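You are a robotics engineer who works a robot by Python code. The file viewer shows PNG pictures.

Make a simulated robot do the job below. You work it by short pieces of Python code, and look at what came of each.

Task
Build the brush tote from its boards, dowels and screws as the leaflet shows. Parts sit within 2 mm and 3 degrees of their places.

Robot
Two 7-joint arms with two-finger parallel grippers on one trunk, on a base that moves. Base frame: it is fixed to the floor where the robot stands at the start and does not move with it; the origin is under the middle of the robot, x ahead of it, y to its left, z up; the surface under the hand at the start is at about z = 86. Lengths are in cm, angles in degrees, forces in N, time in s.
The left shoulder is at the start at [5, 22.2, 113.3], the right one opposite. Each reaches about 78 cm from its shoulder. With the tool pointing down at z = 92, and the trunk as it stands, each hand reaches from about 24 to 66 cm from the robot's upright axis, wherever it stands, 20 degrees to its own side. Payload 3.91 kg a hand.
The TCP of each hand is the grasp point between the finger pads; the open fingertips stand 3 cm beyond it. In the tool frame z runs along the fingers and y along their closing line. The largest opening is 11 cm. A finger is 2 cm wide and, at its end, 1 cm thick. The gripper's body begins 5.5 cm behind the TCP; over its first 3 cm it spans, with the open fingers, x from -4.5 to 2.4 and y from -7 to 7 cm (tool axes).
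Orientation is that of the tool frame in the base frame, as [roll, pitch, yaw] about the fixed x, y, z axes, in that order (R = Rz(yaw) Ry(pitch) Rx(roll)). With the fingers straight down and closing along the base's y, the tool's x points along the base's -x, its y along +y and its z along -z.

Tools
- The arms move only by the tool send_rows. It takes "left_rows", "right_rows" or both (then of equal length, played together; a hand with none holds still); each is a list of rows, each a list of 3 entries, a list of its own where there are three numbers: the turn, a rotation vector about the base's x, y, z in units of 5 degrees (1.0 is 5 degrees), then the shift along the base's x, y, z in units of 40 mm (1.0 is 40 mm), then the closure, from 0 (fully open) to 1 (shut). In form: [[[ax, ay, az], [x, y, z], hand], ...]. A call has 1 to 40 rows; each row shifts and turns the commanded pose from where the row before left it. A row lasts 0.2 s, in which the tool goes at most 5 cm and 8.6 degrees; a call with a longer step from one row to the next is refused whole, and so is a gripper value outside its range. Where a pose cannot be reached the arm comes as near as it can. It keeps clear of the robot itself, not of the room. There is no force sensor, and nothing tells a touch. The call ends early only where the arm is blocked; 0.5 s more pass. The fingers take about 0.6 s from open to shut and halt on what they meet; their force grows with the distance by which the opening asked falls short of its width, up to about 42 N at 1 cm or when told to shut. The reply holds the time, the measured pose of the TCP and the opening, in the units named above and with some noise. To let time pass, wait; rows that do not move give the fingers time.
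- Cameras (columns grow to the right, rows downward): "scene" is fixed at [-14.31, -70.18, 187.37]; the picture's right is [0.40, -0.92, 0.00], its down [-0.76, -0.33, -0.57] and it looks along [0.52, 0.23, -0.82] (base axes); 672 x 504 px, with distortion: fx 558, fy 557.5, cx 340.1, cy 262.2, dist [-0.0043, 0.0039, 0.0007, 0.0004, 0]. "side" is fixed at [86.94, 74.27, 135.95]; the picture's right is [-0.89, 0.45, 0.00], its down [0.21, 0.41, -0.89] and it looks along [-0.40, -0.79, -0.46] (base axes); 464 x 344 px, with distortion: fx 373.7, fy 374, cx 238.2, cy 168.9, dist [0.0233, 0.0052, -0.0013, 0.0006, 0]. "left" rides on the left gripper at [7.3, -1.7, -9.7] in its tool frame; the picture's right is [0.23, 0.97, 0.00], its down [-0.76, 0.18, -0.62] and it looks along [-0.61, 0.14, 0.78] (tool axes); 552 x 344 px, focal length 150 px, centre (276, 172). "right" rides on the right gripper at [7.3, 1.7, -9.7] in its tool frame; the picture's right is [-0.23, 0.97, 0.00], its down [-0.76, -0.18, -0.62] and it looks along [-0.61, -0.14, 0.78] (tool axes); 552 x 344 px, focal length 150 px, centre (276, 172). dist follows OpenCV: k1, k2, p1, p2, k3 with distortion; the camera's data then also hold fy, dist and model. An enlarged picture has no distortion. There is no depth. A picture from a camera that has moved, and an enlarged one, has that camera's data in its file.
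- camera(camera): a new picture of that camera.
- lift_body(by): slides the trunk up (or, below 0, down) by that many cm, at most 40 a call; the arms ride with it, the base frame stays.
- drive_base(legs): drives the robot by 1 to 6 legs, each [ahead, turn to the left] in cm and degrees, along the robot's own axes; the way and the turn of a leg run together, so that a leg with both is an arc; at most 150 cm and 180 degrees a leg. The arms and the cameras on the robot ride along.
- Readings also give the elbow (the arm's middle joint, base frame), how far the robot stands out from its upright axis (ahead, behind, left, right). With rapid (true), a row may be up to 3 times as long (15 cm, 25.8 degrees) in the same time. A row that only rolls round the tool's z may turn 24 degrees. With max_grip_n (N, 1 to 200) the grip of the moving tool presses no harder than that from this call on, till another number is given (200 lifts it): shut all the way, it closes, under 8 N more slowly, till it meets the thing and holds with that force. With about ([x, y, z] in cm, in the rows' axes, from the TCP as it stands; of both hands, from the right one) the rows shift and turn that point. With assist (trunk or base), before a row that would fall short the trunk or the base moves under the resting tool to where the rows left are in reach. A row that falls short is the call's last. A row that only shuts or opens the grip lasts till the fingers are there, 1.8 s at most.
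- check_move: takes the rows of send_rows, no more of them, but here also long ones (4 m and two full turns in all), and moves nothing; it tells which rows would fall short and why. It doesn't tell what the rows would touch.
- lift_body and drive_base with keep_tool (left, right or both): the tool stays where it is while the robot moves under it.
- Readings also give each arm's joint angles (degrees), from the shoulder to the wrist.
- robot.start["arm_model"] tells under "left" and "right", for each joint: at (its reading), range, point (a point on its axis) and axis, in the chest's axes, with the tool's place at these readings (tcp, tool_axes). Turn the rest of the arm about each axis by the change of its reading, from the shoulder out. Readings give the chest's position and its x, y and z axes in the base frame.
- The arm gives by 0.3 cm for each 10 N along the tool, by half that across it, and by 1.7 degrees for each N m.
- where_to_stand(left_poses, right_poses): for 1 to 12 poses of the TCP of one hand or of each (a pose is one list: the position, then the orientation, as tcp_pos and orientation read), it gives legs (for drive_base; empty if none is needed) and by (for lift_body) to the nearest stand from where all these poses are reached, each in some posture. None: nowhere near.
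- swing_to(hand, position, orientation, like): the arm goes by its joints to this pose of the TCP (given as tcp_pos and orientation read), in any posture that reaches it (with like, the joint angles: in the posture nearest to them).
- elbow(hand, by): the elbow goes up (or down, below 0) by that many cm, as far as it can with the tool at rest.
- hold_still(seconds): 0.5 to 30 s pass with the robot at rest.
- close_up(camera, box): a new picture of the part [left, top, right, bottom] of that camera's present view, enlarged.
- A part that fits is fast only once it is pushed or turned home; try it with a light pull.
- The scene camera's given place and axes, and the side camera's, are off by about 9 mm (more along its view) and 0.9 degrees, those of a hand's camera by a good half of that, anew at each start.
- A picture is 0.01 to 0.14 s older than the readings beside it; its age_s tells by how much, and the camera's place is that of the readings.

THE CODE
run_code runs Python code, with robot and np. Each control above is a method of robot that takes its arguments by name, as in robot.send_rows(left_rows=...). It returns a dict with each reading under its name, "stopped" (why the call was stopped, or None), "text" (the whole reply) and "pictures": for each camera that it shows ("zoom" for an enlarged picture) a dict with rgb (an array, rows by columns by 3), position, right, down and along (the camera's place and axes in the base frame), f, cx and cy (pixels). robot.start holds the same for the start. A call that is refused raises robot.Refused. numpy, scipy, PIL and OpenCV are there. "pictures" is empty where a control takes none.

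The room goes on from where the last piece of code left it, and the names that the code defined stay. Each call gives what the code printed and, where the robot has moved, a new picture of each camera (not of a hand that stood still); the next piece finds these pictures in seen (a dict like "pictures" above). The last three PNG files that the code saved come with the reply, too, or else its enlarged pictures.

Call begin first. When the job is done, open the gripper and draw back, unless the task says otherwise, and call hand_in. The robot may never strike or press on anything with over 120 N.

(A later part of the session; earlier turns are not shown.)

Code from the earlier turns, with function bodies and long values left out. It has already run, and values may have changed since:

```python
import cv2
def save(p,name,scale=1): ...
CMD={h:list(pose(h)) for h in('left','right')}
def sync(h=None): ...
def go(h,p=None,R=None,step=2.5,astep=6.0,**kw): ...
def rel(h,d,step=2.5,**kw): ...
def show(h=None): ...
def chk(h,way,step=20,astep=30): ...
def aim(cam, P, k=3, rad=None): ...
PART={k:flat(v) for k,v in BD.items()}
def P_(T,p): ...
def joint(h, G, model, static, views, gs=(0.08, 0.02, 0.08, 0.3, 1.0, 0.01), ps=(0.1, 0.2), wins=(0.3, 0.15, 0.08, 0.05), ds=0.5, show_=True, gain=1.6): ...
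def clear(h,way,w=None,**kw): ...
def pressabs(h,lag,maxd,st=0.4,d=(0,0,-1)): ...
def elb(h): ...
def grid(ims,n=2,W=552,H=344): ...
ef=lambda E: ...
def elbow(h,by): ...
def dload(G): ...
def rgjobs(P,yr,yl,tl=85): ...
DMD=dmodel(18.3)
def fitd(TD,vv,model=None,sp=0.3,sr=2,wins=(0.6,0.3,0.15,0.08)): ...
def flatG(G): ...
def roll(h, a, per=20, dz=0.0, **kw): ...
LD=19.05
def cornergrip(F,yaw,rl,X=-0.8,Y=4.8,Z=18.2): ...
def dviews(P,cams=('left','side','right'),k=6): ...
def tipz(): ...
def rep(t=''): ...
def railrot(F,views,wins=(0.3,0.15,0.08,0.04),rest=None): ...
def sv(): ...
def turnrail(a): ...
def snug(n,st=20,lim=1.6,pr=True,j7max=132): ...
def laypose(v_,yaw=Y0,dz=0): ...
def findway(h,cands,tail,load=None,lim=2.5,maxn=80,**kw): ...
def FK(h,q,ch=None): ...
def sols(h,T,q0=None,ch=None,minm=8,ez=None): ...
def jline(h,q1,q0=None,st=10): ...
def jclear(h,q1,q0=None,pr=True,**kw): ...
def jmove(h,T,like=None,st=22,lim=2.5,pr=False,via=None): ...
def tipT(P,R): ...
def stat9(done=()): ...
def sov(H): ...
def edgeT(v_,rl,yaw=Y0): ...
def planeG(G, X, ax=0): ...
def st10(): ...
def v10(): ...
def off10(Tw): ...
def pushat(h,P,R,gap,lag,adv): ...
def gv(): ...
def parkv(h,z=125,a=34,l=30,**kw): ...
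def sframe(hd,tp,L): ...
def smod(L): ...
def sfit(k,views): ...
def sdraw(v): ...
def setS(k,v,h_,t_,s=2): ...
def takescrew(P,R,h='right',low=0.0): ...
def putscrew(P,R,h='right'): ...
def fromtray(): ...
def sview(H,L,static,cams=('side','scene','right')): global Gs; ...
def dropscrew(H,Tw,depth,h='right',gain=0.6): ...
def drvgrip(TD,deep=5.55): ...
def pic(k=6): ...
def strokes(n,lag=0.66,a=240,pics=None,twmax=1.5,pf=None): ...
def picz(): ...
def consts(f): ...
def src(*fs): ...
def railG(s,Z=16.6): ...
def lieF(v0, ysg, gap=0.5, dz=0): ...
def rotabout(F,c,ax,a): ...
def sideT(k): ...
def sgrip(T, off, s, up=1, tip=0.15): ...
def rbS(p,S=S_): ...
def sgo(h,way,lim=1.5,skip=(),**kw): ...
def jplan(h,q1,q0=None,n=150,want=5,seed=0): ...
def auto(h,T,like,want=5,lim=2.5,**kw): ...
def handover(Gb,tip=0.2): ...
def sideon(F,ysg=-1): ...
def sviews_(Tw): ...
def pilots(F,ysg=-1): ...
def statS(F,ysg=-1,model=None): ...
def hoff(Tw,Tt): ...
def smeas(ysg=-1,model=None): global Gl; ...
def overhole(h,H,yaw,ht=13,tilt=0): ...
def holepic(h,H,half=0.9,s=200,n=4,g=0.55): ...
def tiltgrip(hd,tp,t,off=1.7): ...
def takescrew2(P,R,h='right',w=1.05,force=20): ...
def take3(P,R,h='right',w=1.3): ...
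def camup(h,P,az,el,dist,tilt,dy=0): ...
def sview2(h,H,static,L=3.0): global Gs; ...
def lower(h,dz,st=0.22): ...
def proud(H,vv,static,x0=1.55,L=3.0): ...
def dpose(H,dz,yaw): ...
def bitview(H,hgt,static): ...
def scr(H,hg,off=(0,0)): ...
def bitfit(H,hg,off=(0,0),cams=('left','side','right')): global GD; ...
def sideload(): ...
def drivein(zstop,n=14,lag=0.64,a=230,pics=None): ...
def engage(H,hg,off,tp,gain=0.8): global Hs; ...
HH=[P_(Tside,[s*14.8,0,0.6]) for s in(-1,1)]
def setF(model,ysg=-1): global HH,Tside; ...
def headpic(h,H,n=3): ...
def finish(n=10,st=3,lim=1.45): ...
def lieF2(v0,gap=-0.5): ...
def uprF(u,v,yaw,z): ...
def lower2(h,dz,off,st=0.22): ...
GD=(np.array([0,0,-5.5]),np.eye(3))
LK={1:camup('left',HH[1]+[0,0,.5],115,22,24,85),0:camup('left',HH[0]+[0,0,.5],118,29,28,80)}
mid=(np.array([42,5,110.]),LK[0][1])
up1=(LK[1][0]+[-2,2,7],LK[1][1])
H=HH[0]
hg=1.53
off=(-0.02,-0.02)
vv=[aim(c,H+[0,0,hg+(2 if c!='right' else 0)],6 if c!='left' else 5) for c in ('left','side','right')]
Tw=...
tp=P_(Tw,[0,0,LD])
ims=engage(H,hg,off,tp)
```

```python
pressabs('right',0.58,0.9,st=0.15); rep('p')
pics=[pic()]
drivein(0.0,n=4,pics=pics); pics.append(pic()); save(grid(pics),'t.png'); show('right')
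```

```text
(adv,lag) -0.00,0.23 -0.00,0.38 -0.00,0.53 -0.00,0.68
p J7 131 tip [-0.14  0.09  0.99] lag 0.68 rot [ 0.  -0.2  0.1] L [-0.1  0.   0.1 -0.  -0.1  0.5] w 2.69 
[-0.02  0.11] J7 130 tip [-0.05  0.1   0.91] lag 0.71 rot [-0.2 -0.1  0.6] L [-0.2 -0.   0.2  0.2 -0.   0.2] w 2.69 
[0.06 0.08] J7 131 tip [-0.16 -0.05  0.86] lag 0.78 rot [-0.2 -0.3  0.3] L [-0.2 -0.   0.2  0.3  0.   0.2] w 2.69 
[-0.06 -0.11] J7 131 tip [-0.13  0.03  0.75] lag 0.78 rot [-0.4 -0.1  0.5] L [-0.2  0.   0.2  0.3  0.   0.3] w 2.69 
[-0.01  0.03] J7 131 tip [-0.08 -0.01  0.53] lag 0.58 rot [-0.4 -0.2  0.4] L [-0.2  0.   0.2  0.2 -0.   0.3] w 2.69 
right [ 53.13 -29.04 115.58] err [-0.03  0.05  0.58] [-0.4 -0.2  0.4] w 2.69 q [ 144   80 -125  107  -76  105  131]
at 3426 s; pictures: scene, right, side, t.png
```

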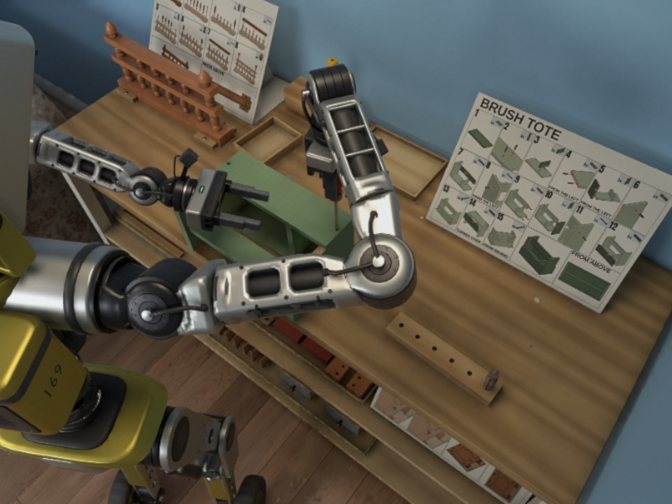

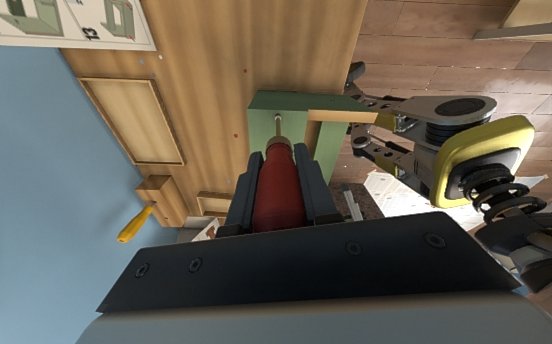

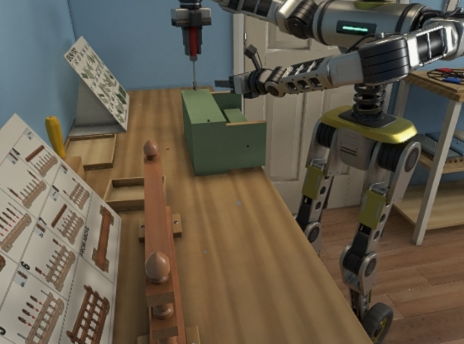

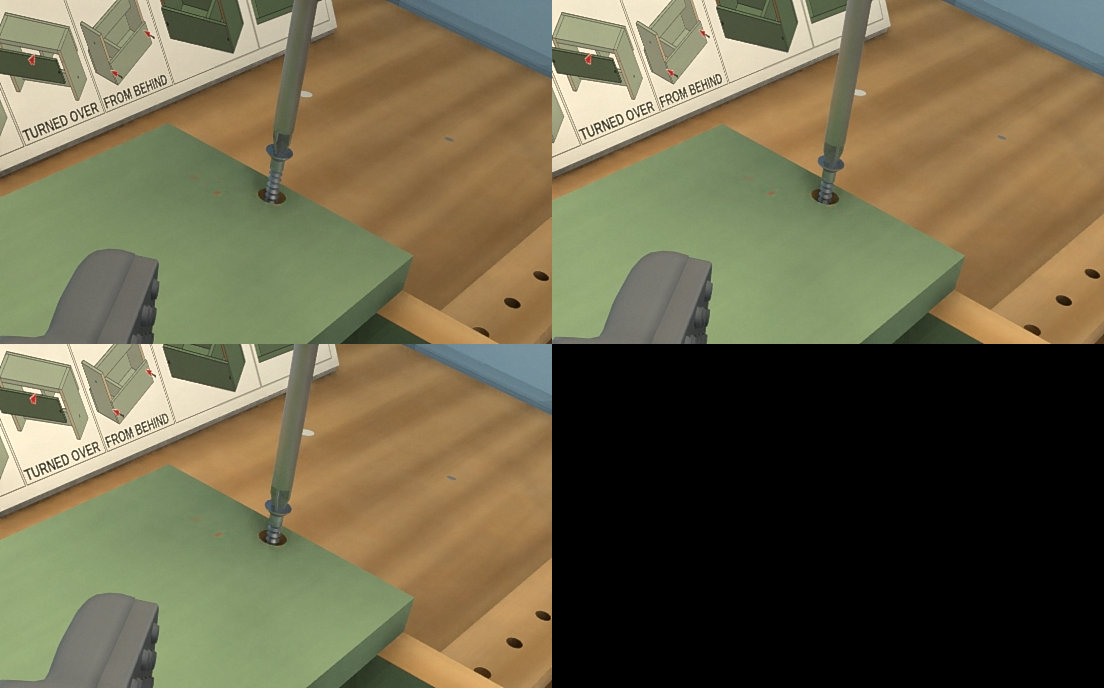

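```python
pics=[]
drivein(-0.05,n=6,pics=pics); pics.append(pic()); save(grid(pics),'t.png'); show('right')
```

```text
[0.09 0.01] J7 130 tip [-0.15  0.04  0.52] lag 0.68 rot [-0.1  0.1  0.4] L [-0.2  0.   0.2  0.3  0.   0.2] w 2.69 
[-0.08  0.01] J7 131 tip [-0.17 -0.07  0.34] lag 0.62 rot [-0.3 -0.3  0.4] L [-0.2  0.   0.2  0.3  0.   0.1] w 2.69 
[-0.07 -0.07] J7 131 tip [-0.15  0.08  0.29] lag 0.68 rot [-0.4 -0.4  0.5] L [-0.2  0.   0.2  0.4  0.   0.3] w 2.69 
[-0.03  0.11] J7 131 tip [-0.12  0.07  0.21] lag 0.72 rot [-0.5 -0.4  0.5] L [-0.2 -0.   0.2  0.4  0.   0.3] w 2.69 
[-0.01  0.08] J7 131 tip [-0.01  0.03 -0.05] lag 0.57 rot [-0.6 -0.4  0.8] L [-0.2 -0.   0.2  0.3 -0.   0.3] w 2.69 
right [ 53.16 -28.94 115.  ] err [0.02 0.09 0.57] [-0.6 -0.4  0.8] w 2.69 q [ 144   80 -125  108  -77  105  131]
at 3463 s; pictures: scene, right, side, t.png
```

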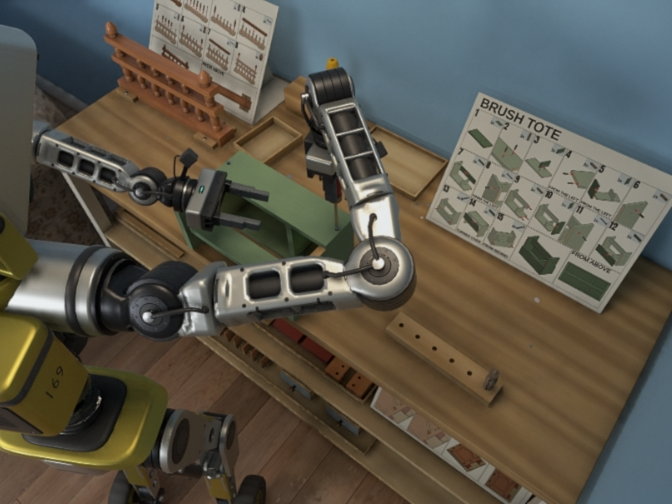

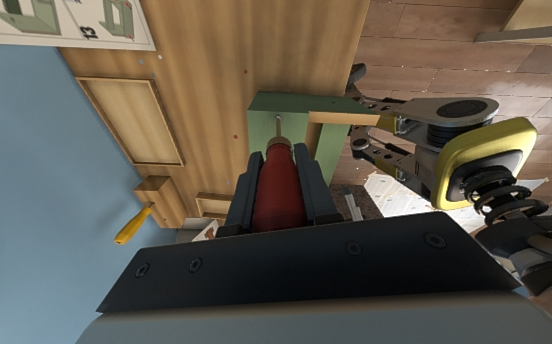

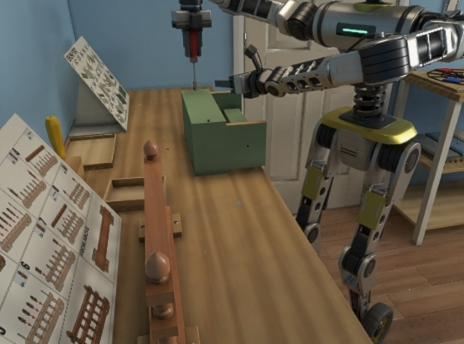

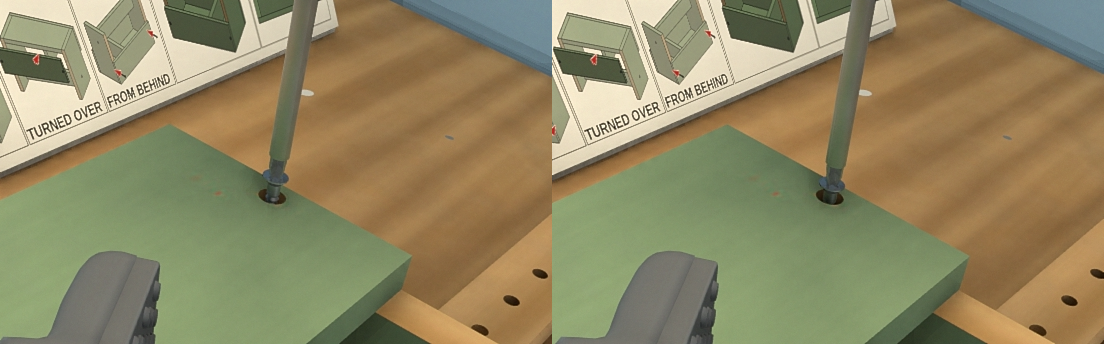

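```python
def prd(H,x0,cams=('left','side')):
    vv=[aim(c,H,6) for c in cams]
    x,ims=proud(H,vv,PART['base'],x0=x0); return x[0],ims
p,ims0=prd(H,0.38)
drivein(-5,n=1)
p,ims=prd(H,p-0.115); save(grid(ims0+ims),'t.png')
```

```text
proud 0.46 head offset [-0.02  0.01] 443 0.01
[0.08 0.01] J7 131 tip [-0.08 -0.03 -0.05] lag 0.69 rot [-0.5 -0.6  0.6] L [-0.2  0.   0.2  0.4 -0.   0.3] w 2.69 
 proud 0.36 head offset [-0.04  0.02] 453 0.01
at 3471 s; pictures: scene, side, t.png
```

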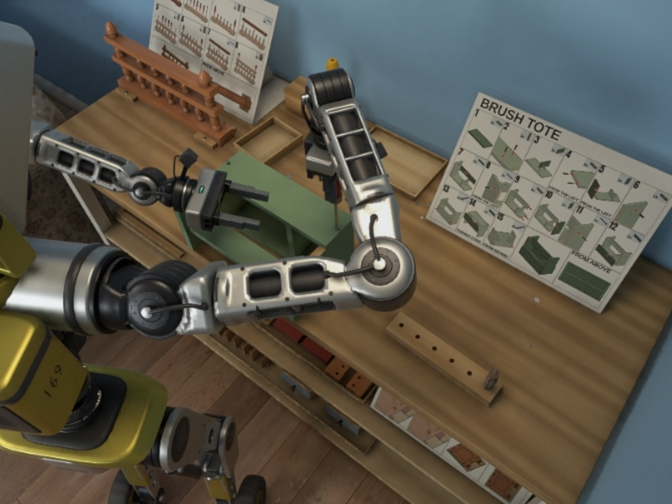

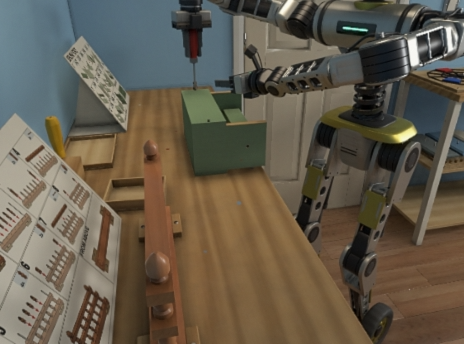

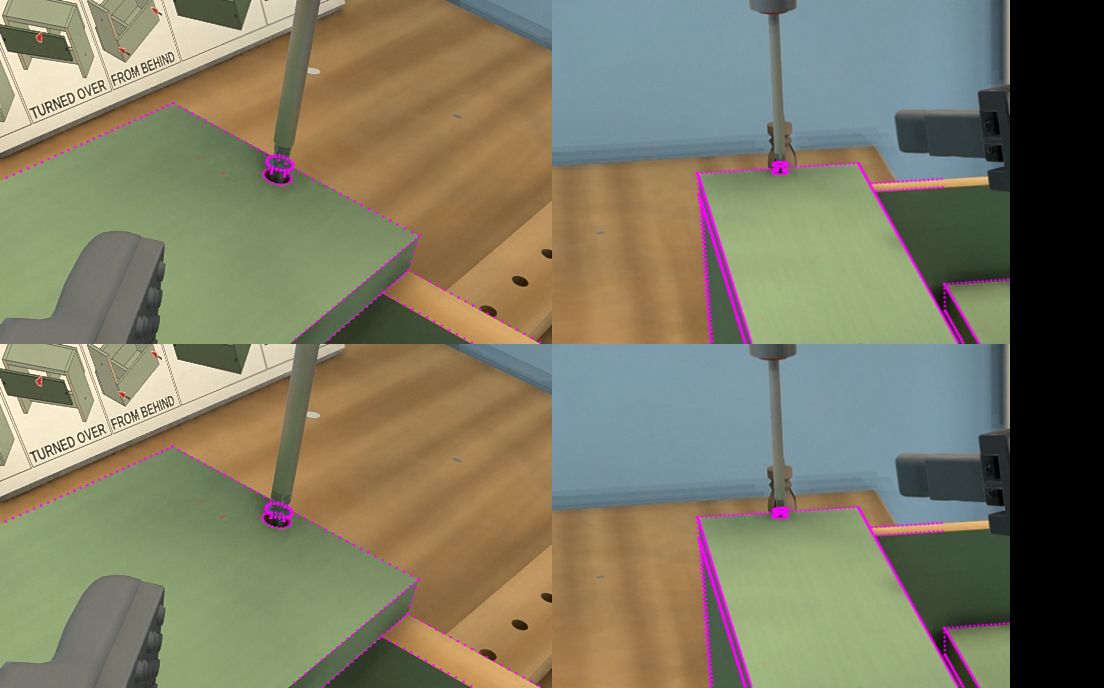

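```python
drivein(-5,n=2)
p,ims=prd(H,0.13); save(grid(ims+[pic()]),'t.png'); show('right')
```

```text
[-0.01 -0.09] J7 131 tip [-0.12  0.01 -0.16] lag 0.69 rot [-0.7 -0.3  0.7] L [-0.2  0.   0.2  0.4 -0.   0.3] w 2.69 
[-0.05 -0.03] J7 131 tip [-0.06 -0.04 -0.32] lag 0.65 rot [-0.3 -0.3  0.6] L [-0.3  0.1  0.2  0.3 -0.   0.3] w 2.69 
 proud 0.04 head offset [-0.03  0.01] 427 0.009
right [ 53.13 -29.08 114.73] err [-0.05 -0.01  0.65] [-0.3 -0.3  0.6] w 2.69 q [107  83 -88 109 -82 107 131]
at 3486 s; pictures: scene, side, t.png
```

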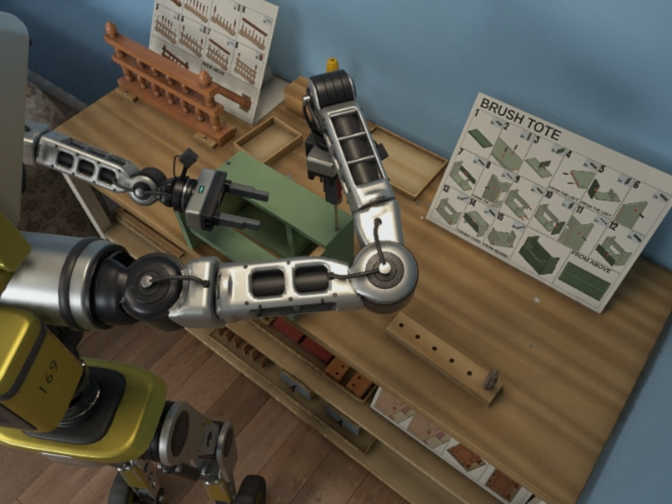

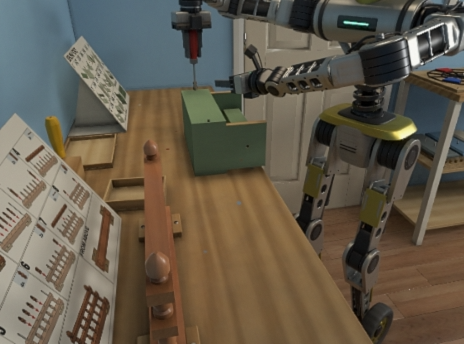

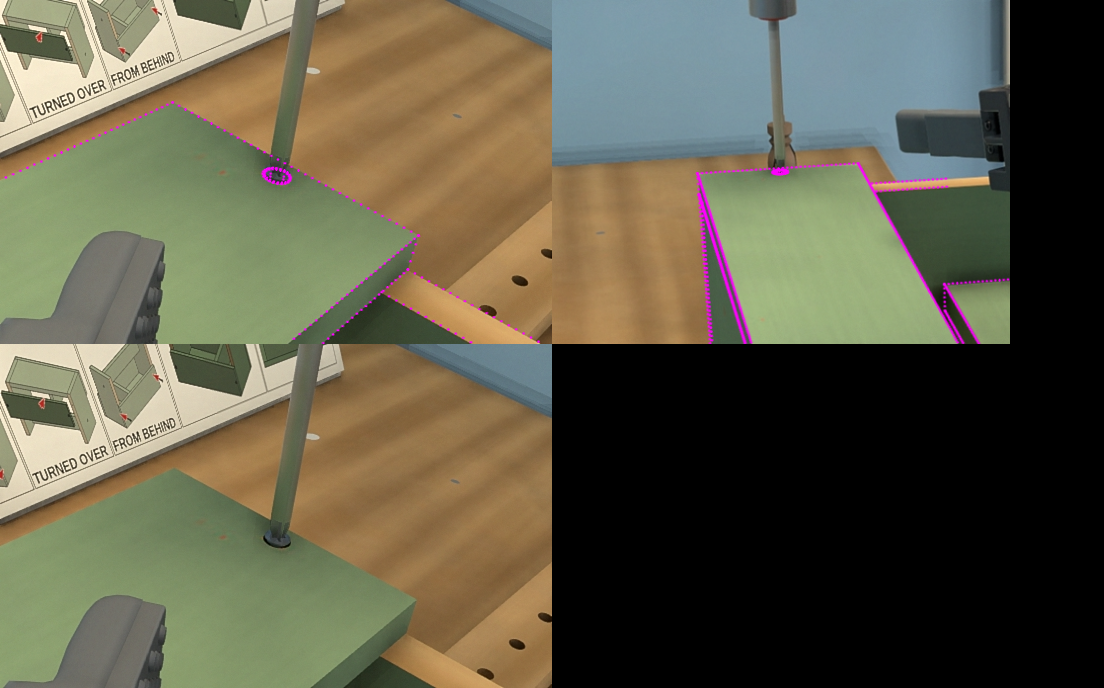

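```python
roll('right',-220,per=15); pressabs('right',0.78,0.4,st=0.12); rep('back')
out=snug(14,st=15,lim=1.3); rep('snug'); save(grid([pic(),cv2.resize(picz(),None,fx=2.8,fy=2.8,interpolation=cv2.INTER_CUBIC)]),'t.png')
```

```text
(adv,lag) -0.00,0.81
back J7 -88 tip [-0.2   0.12 -0.28] lag 0.81 rot [ 0.1 -0.5 -0. ] L [-0.4  0.1  0.3  0.4  0.   0.2] w 2.69 
0.6,0.82 0.6,0.81 0.7,0.81 1.0,0.78 0.8,0.78 0.8,0.77 0.9,0.84 0.8,0.84 0.9,0.84 0.9,0.84 0.8,0.84 0.9,0.84 0.8,0.84 0.7,0.74
snug J7 122 tip [-0.02 -0.06 -0.45] lag 0.74 rot [-0.1 -0.6  0.7] L [-0.3  0.1  0.3  0.4  0.   0.2] w 2.66
at 3501 s; pictures: scene, right, side, t.png
```

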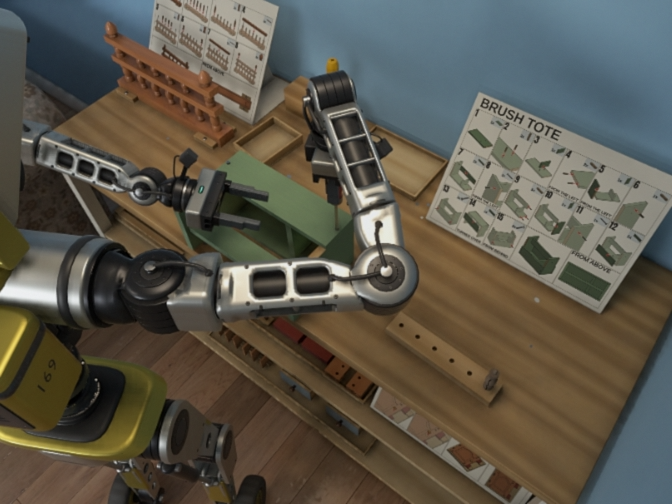

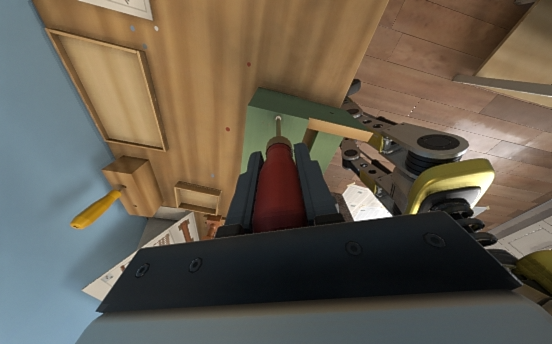

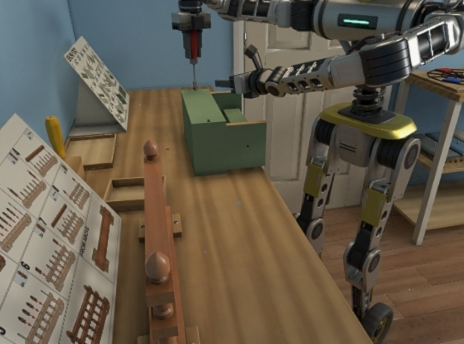

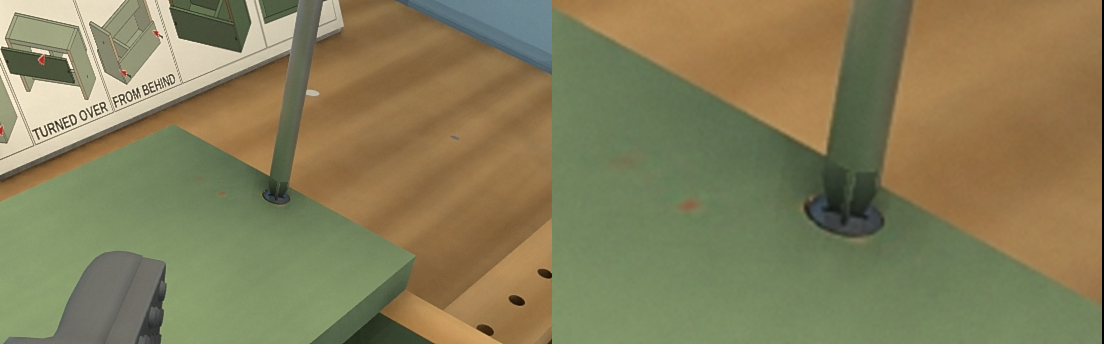

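```python
roll('right',-200,per=15); rep('back')
out=snug(16,st=8,lim=1.3); rep('snug'); save(grid([pic(),cv2.resize(picz(),None,fx=2.8,fy=2.8,interpolation=cv2.INTER_CUBIC)]),'t.png')
```

```text
back J7 -78 tip [-0.06  0.02 -0.44] lag 0.75 rot [ 0.1 -0.5 -0.1] L [-0.3  0.1  0.3  0.4  0.   0.2] w 2.66 
0.4,0.76 0.4,0.71 1.0,0.96 0.6,0.96 0.6,0.81 1.0,0.92 0.6,0.92 0.6,0.92 0.9,0.84 0.6,0.89 1.0,0.78 1.1,0.78 1.7,0.78
snug J7 25 tip [-0.03  0.   -0.47] lag 0.78 rot [-0.  -0.6  1.7] L [-0.3  0.1  0.3  0.3  0.   0.2] w 2.66
at 3512 s; pictures: scene, right, side, t.png
```

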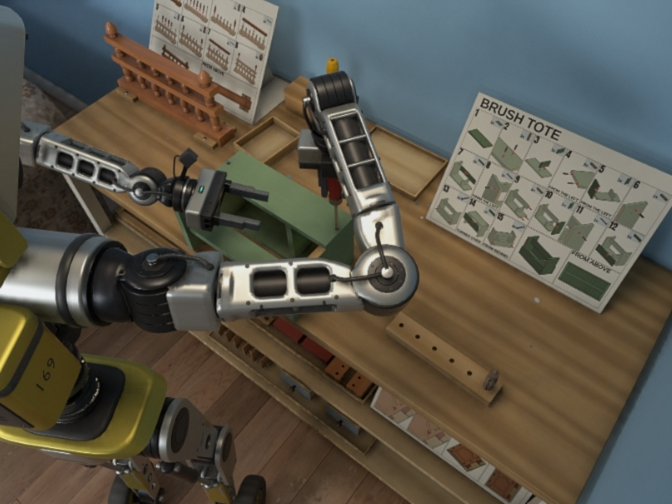

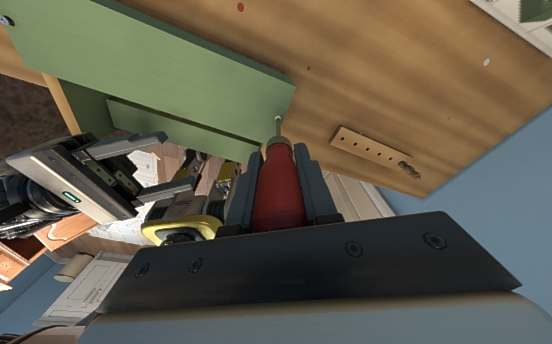

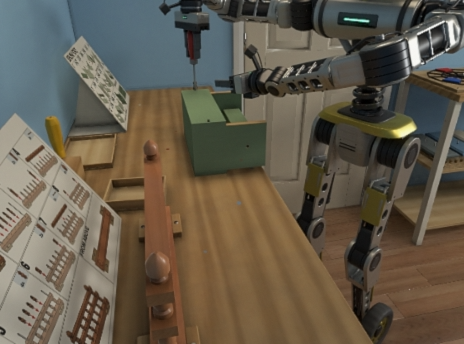

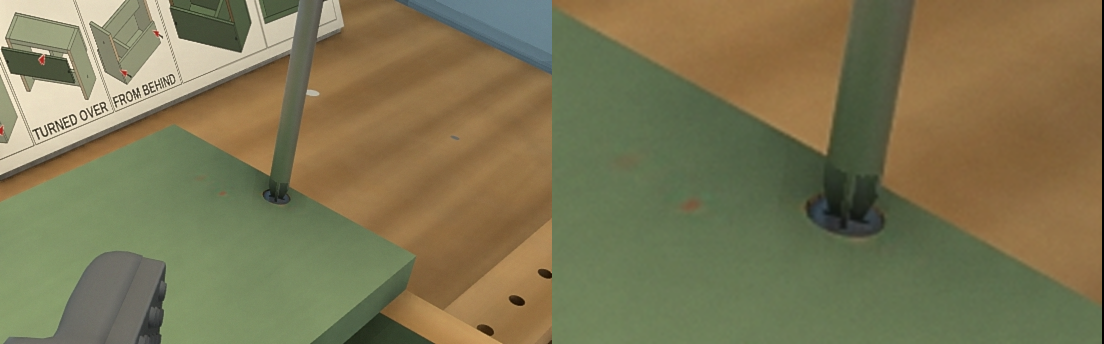

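```python
roll('right',-4,per=4); rel('right',[0,0,0.8],step=0.3,free=False); rel('right',[0,0,2.6],step=0.5,free=False); show('right')
sync('right')
save(grid([pic(),headpic('left',H),headpic('right',H)]),'t.png')
```

```text
right [ 53.27 -29.16 116.9 ] err [ 0.09 -0.09 -0.3 ] [-0.  -0.1  0.5] w 2.66 q [ 79  81 -54 108 -84 114  22]
at 3515 s; pictures: scene, right, side, t.png
```

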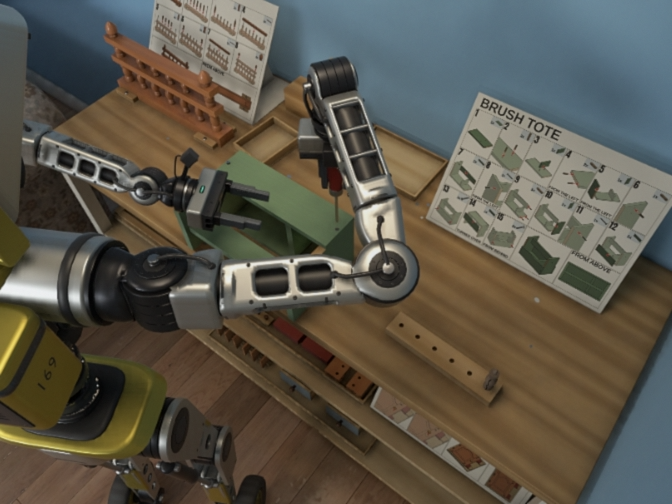

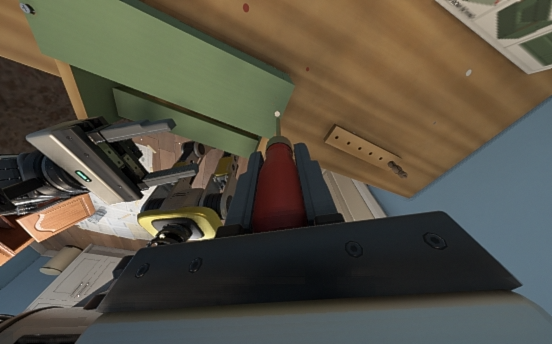

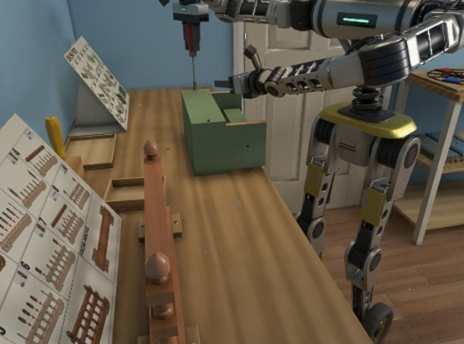

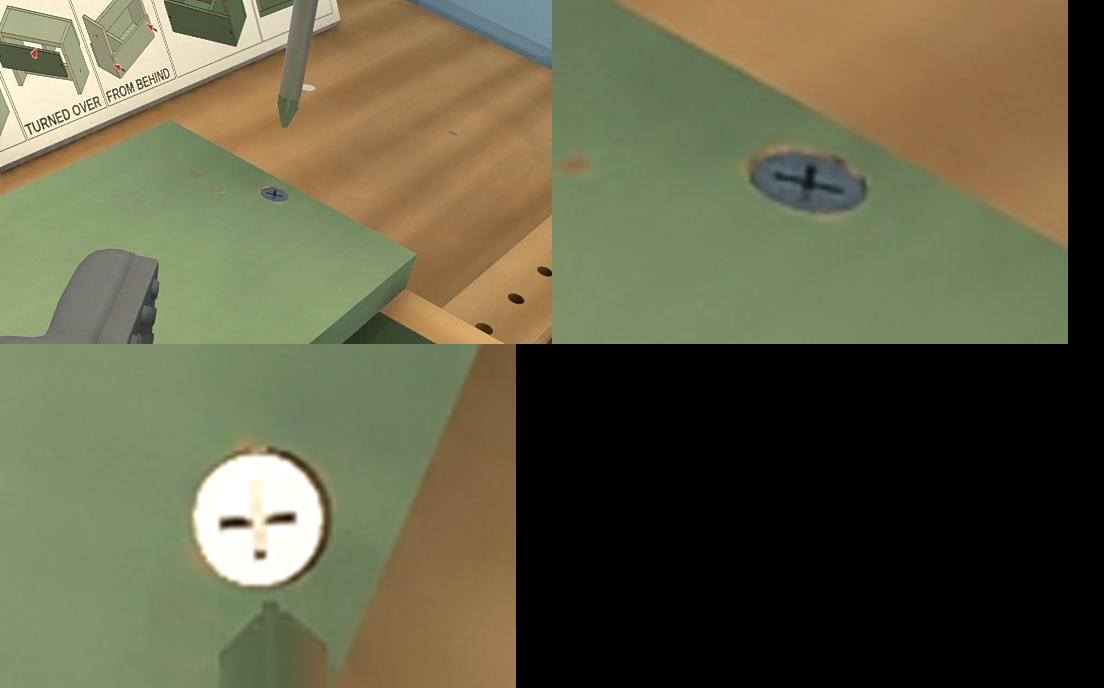

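```python
sgo('left',[mid,up1,LK[1]],lim=2)
elbow('right',10)
go('right',*dpose(HH[0],6,28)); show('right')
PART.pop('screw',None)
H=HH[1]; hg=0.43; off=(0,0.02)
sgo('right',[dpose(H,6,28),dpose(H,1.6,28)],lim=0.8)
tp,ims=bitfit(H,hg,off); save(grid(ims),'t.png')
```

```text
left [ 46.67  11.81 103.44] err [-0.06 -0.03  0.08] [-0.1  0.  -0.1] w 6.04 q [ 49  26 -57  75 -44  55 -86]
elbow [ 34.9 -50.7 129.8] [ 158.   78. -142.  108.  -74.  101.   20.] (np.float64(24.0), 'base')
right [ 53.18 -29.16 121.02] err [-0.01 -0.05  0.  ] [ 0.1 -0.2 -0.2] w 2.66 q [ 155   75 -132  103  -70  108   26]
right [ 53.71   0.48 116.67] err [-0.11 -0.03  0.04] [ 0.   0.  -0.3] w 2.66 q [ 125   26 -119   79  -57   85   44]
 joint n 1190 med 0.009 hand [ 0.06 -0.05  0.16 -0.17  0.03  0.3 ] grasp [-0.03  0.01 -0.    0.05 -0.17  0.  ]
 tip-head [-0.15 -0.17  1.42] lean [-0.2 -0.2]
at 3525 s; pictures: scene, right, left, side, t.png
```

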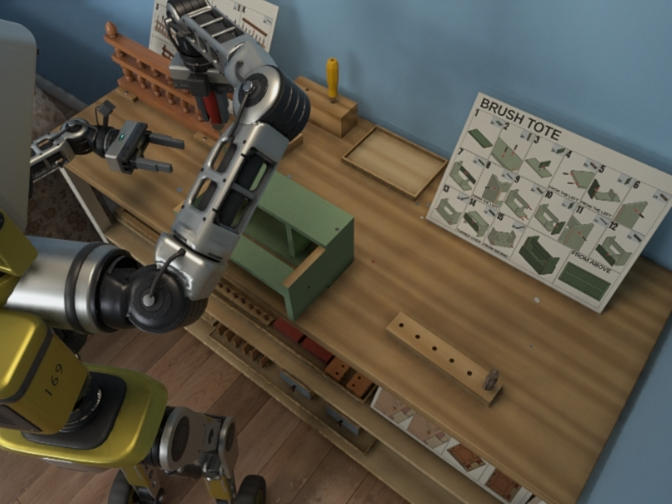

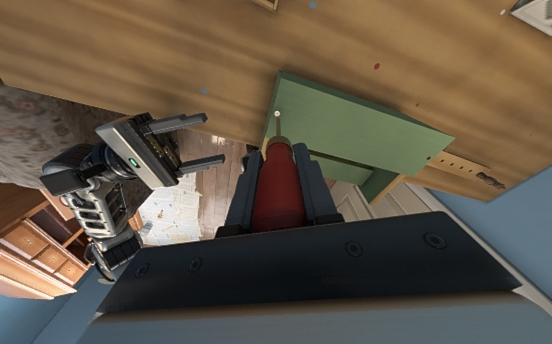

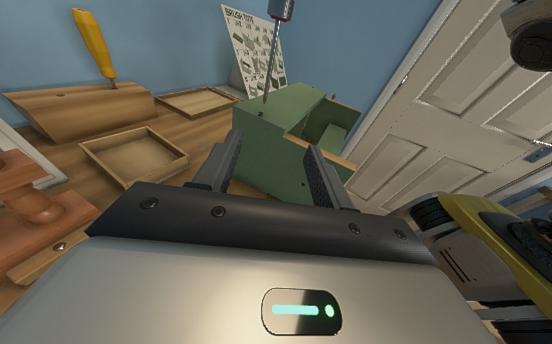

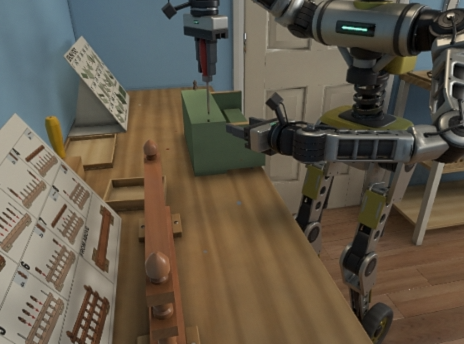

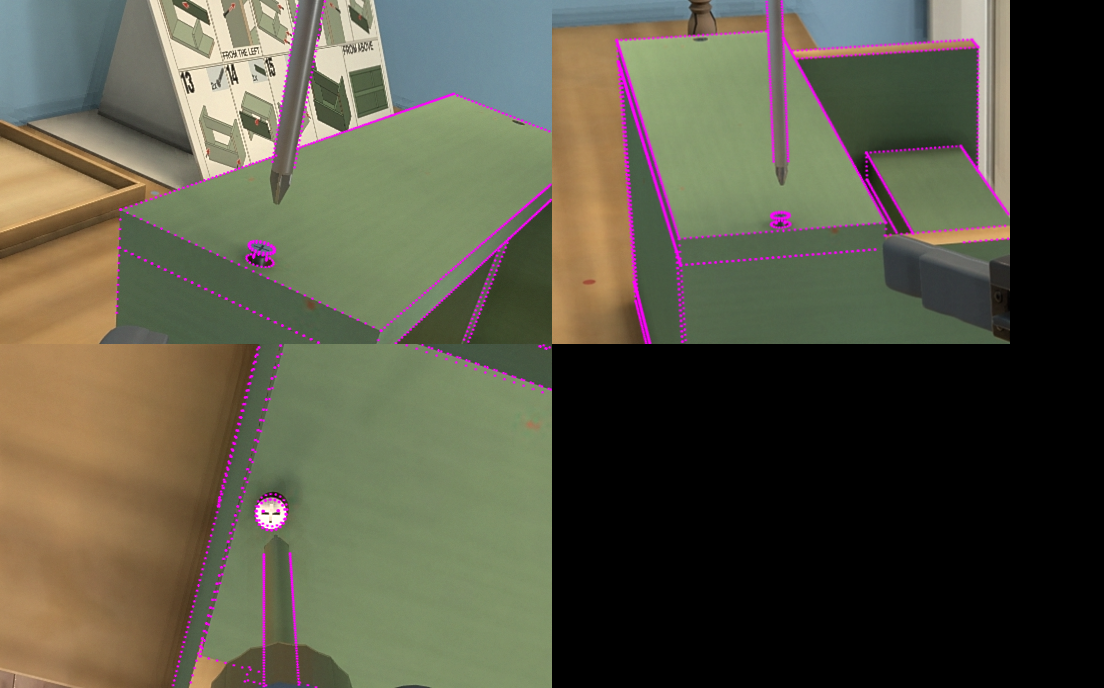

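```python
ims=engage(H,hg,off,tp); save(grid(ims),'t.png'); show('right')
```

```text
joint n 1196 med 0.008 hand [ 0.07  0.01  0.07 -0.18  0.08  0.31] grasp [-0.03 -0.01 -0.    0.09 -0.26 -0.  ]
 tip-head [-0.01  0.04  0.22] lean [-0.4 -0.2]
 J7 44 tip [-0.09  0.09  0.42] lag 0.06 rot [-0.   0.1 -0.3] L [-0. -0.  0. -0.  0.  0.] w 2.66 
 (adv,lag) 0.11,0.10 0.31,0.05 0.32,0.19 0.32,0.34 0.32,0.48
pressed J7 44 tip [0.04 0.07 0.1 ] lag 0.48 rot [ 0.  -0.1 -0.3] L [-0.2 -0.   0.2  0.  -0.  -0. ] w 2.66 
half J7 86 tip [0.11 0.05 0.08] lag 0.46 rot [ 0.1 -0.4  0.4] L [-0.2 -0.   0.2  0.  -0.  -0. ] w 2.66 
full J7 128 tip [0.04 0.02 0.06] lag 0.44 rot [-0.1  0.   0.6] L [-0.2 -0.   0.2  0.  -0.  -0. ] w 2.66 
right [ 53.99   0.62 115.  ] err [0.03 0.01 0.44] [-0.1  0.   0.6] w 2.66 q [ 127   24 -126   80  -54   80  128]
at 3532 s; pictures: scene, right, side, t.png
```

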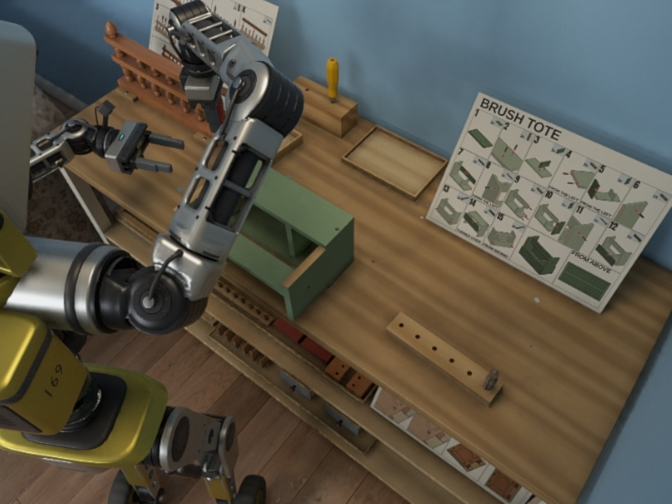

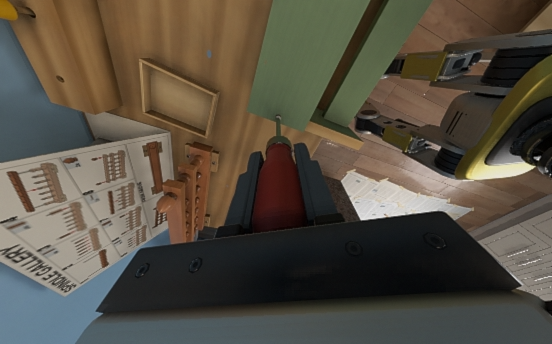

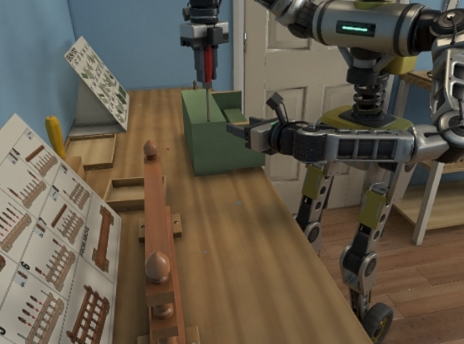

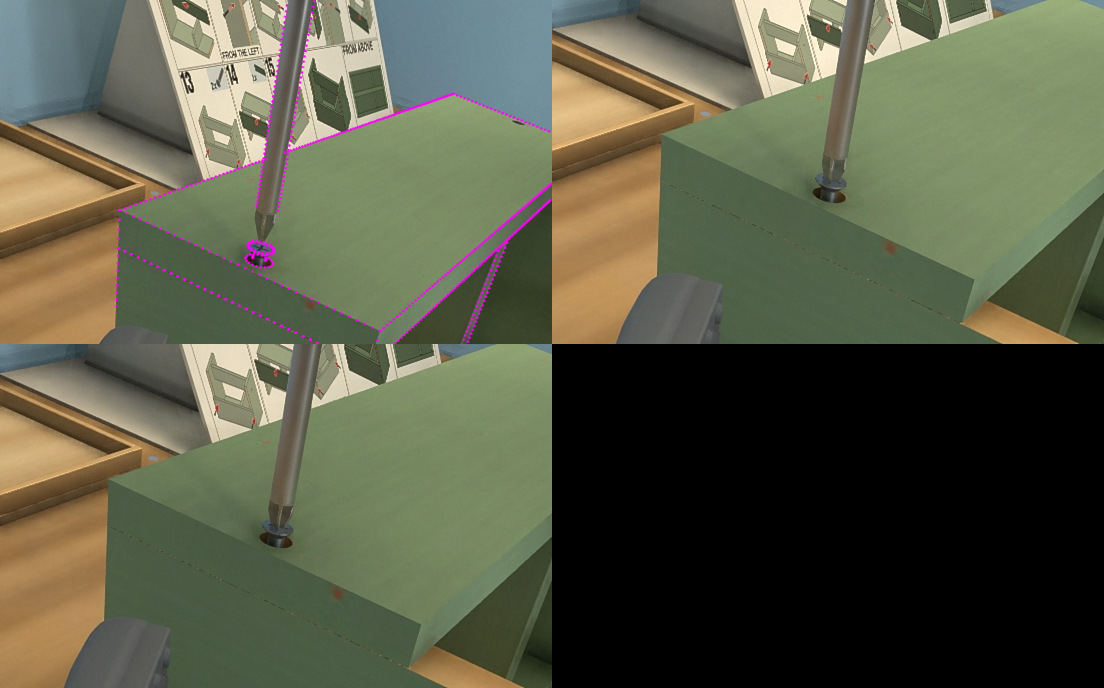

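```python
pressabs('right',0.66,0.5,st=0.12)
drivein(-5,n=2,lag=0.7)
p,ims=prd(H,0.16); save(grid(ims+[pic(),cv2.resize(picz(),None,fx=2.8,fy=2.8,interpolation=cv2.INTER_CUBIC)]),'t.png'); show('right')
```

```text
(adv,lag) -0.00,0.56 -0.06,0.74
[-0.05 -0.09] J7 129 tip [-0.1   0.12 -0.01] lag 0.73 rot [ 0.2 -0.2  0.7] L [-0.2 -0.   0.2  0.  -0.  -0. ] w 2.66 
[-0.05  0.02] J7 129 tip [-0.12 -0.11 -0.14] lag 0.71 rot [-0.1  0.   0.8] L [-0.2  0.   0.2 -0.1 -0.1  0.2] w 2.66 
 proud 0.12 head offset [0.01 0.01] 645 0.01
right [ 53.82   0.49 114.8 ] err [-0.13 -0.08  0.71] [-0.1  0.   0.8] w 2.66 q [ 125   24 -123   80  -55   82  129]
at 3547 s; pictures: scene, side, t.png
```

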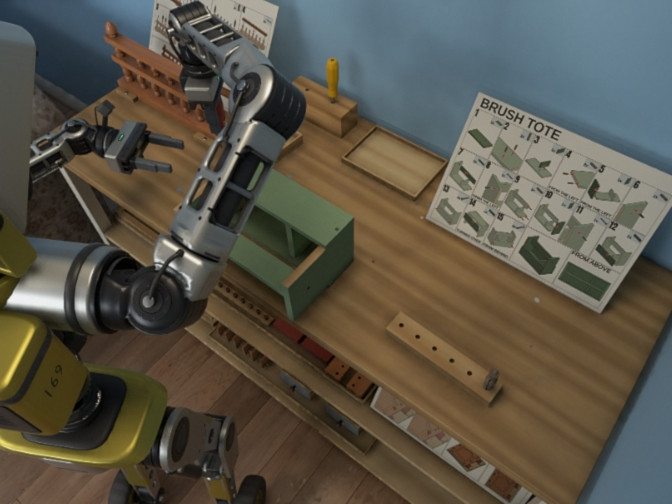

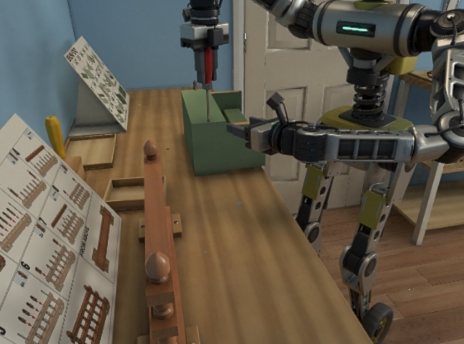

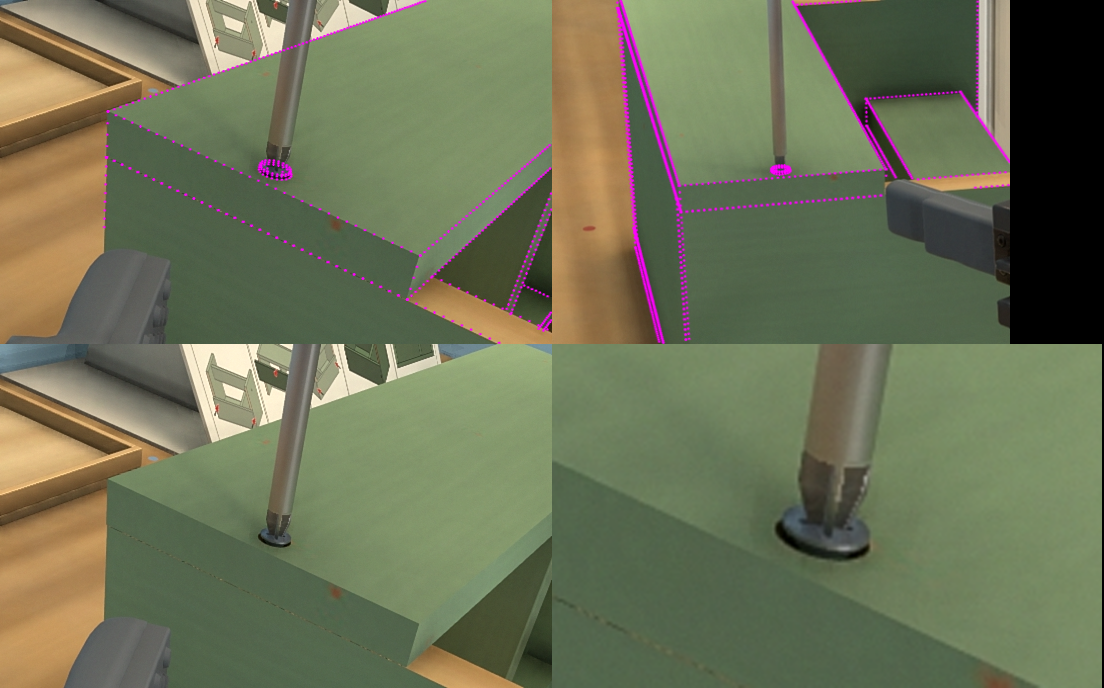

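```python
roll('right',-220,per=15); pressabs('right',0.78,0.4,st=0.12); rep('back')
out=snug(14,st=15,lim=1.3); rep('snug'); save(grid([pic(),cv2.resize(picz(),None,fx=2.8,fy=2.8,interpolation=cv2.INTER_CUBIC)]),'t.png')
```

```text
(adv,lag) -0.00,0.83
back J7 -83 tip [-0.08 -0.15 -0.14] lag 0.83 rot [-0.1 -0.3 -0.2] L [-0.2 -0.   0.1  0.  -0.1 -0. ] w 2.66 
1.0,0.88 0.6,0.89 0.8,0.76 0.7,0.91 0.9,0.77 0.8,0.77 0.9,0.77 0.9,0.76 0.5,0.77 0.8,0.77 0.8,0.77 0.8,0.91 0.8,0.77 0.8,0.91
snug J7 120 tip [-0.04  0.04 -0.17] lag 0.91 rot [-0.1 -0.5  0.8] L [-0.2  0.   0.1  0.  -0.1  0.1] w 2.66
at 3563 s; pictures: scene, right, side, t.png
```

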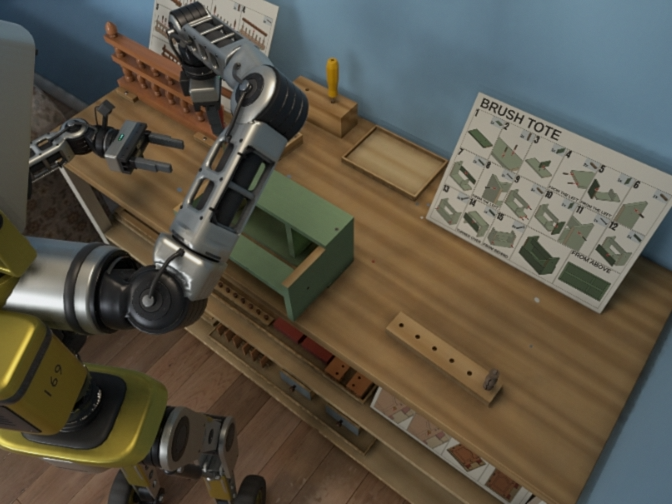

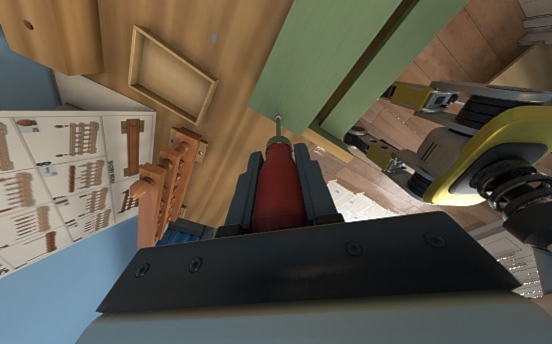

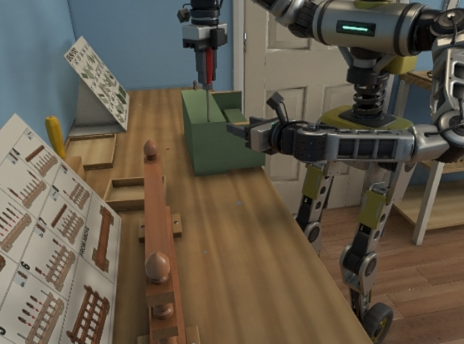

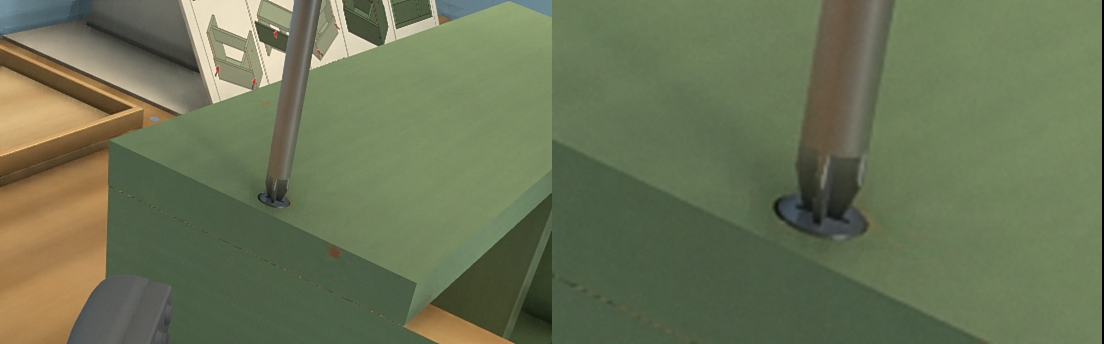

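```python
roll('right',-200,per=15); rep('back')
out=snug(20,st=8,lim=1.3); rep('snug'); save(grid([pic(),cv2.resize(picz(),None,fx=2.8,fy=2.8,interpolation=cv2.INTER_CUBIC)]),'t.png')
```

```text
back J7 -74 tip [-0.02  0.04 -0.21] lag 0.87 rot [ 0.1 -0.2  0. ] L [-0.2 -0.   0.1  0.  -0.  -0. ] w 2.66 
0.2,0.87 1.1,0.88 1.1,0.87 0.8,0.89 1.0,0.88 0.8,0.88 1.0,0.89 0.9,0.88 1.1,0.89 1.1,0.88 1.0,0.88 0.9,0.89 1.0,0.88 1.2,0.89 0.9,0.89 1.0,0.92 0.8,0.79 0.9,0.90 0.8,0.90 0.9,0.91
snug J7 82 tip [ 0.05 -0.02 -0.25] lag 0.91 rot [ 0.1 -0.3  0.9] L [-0.2 -0.   0.1  0.  -0.1 -0.1] w 2.7
at 3579 s; pictures: scene, right, side, t.png
```

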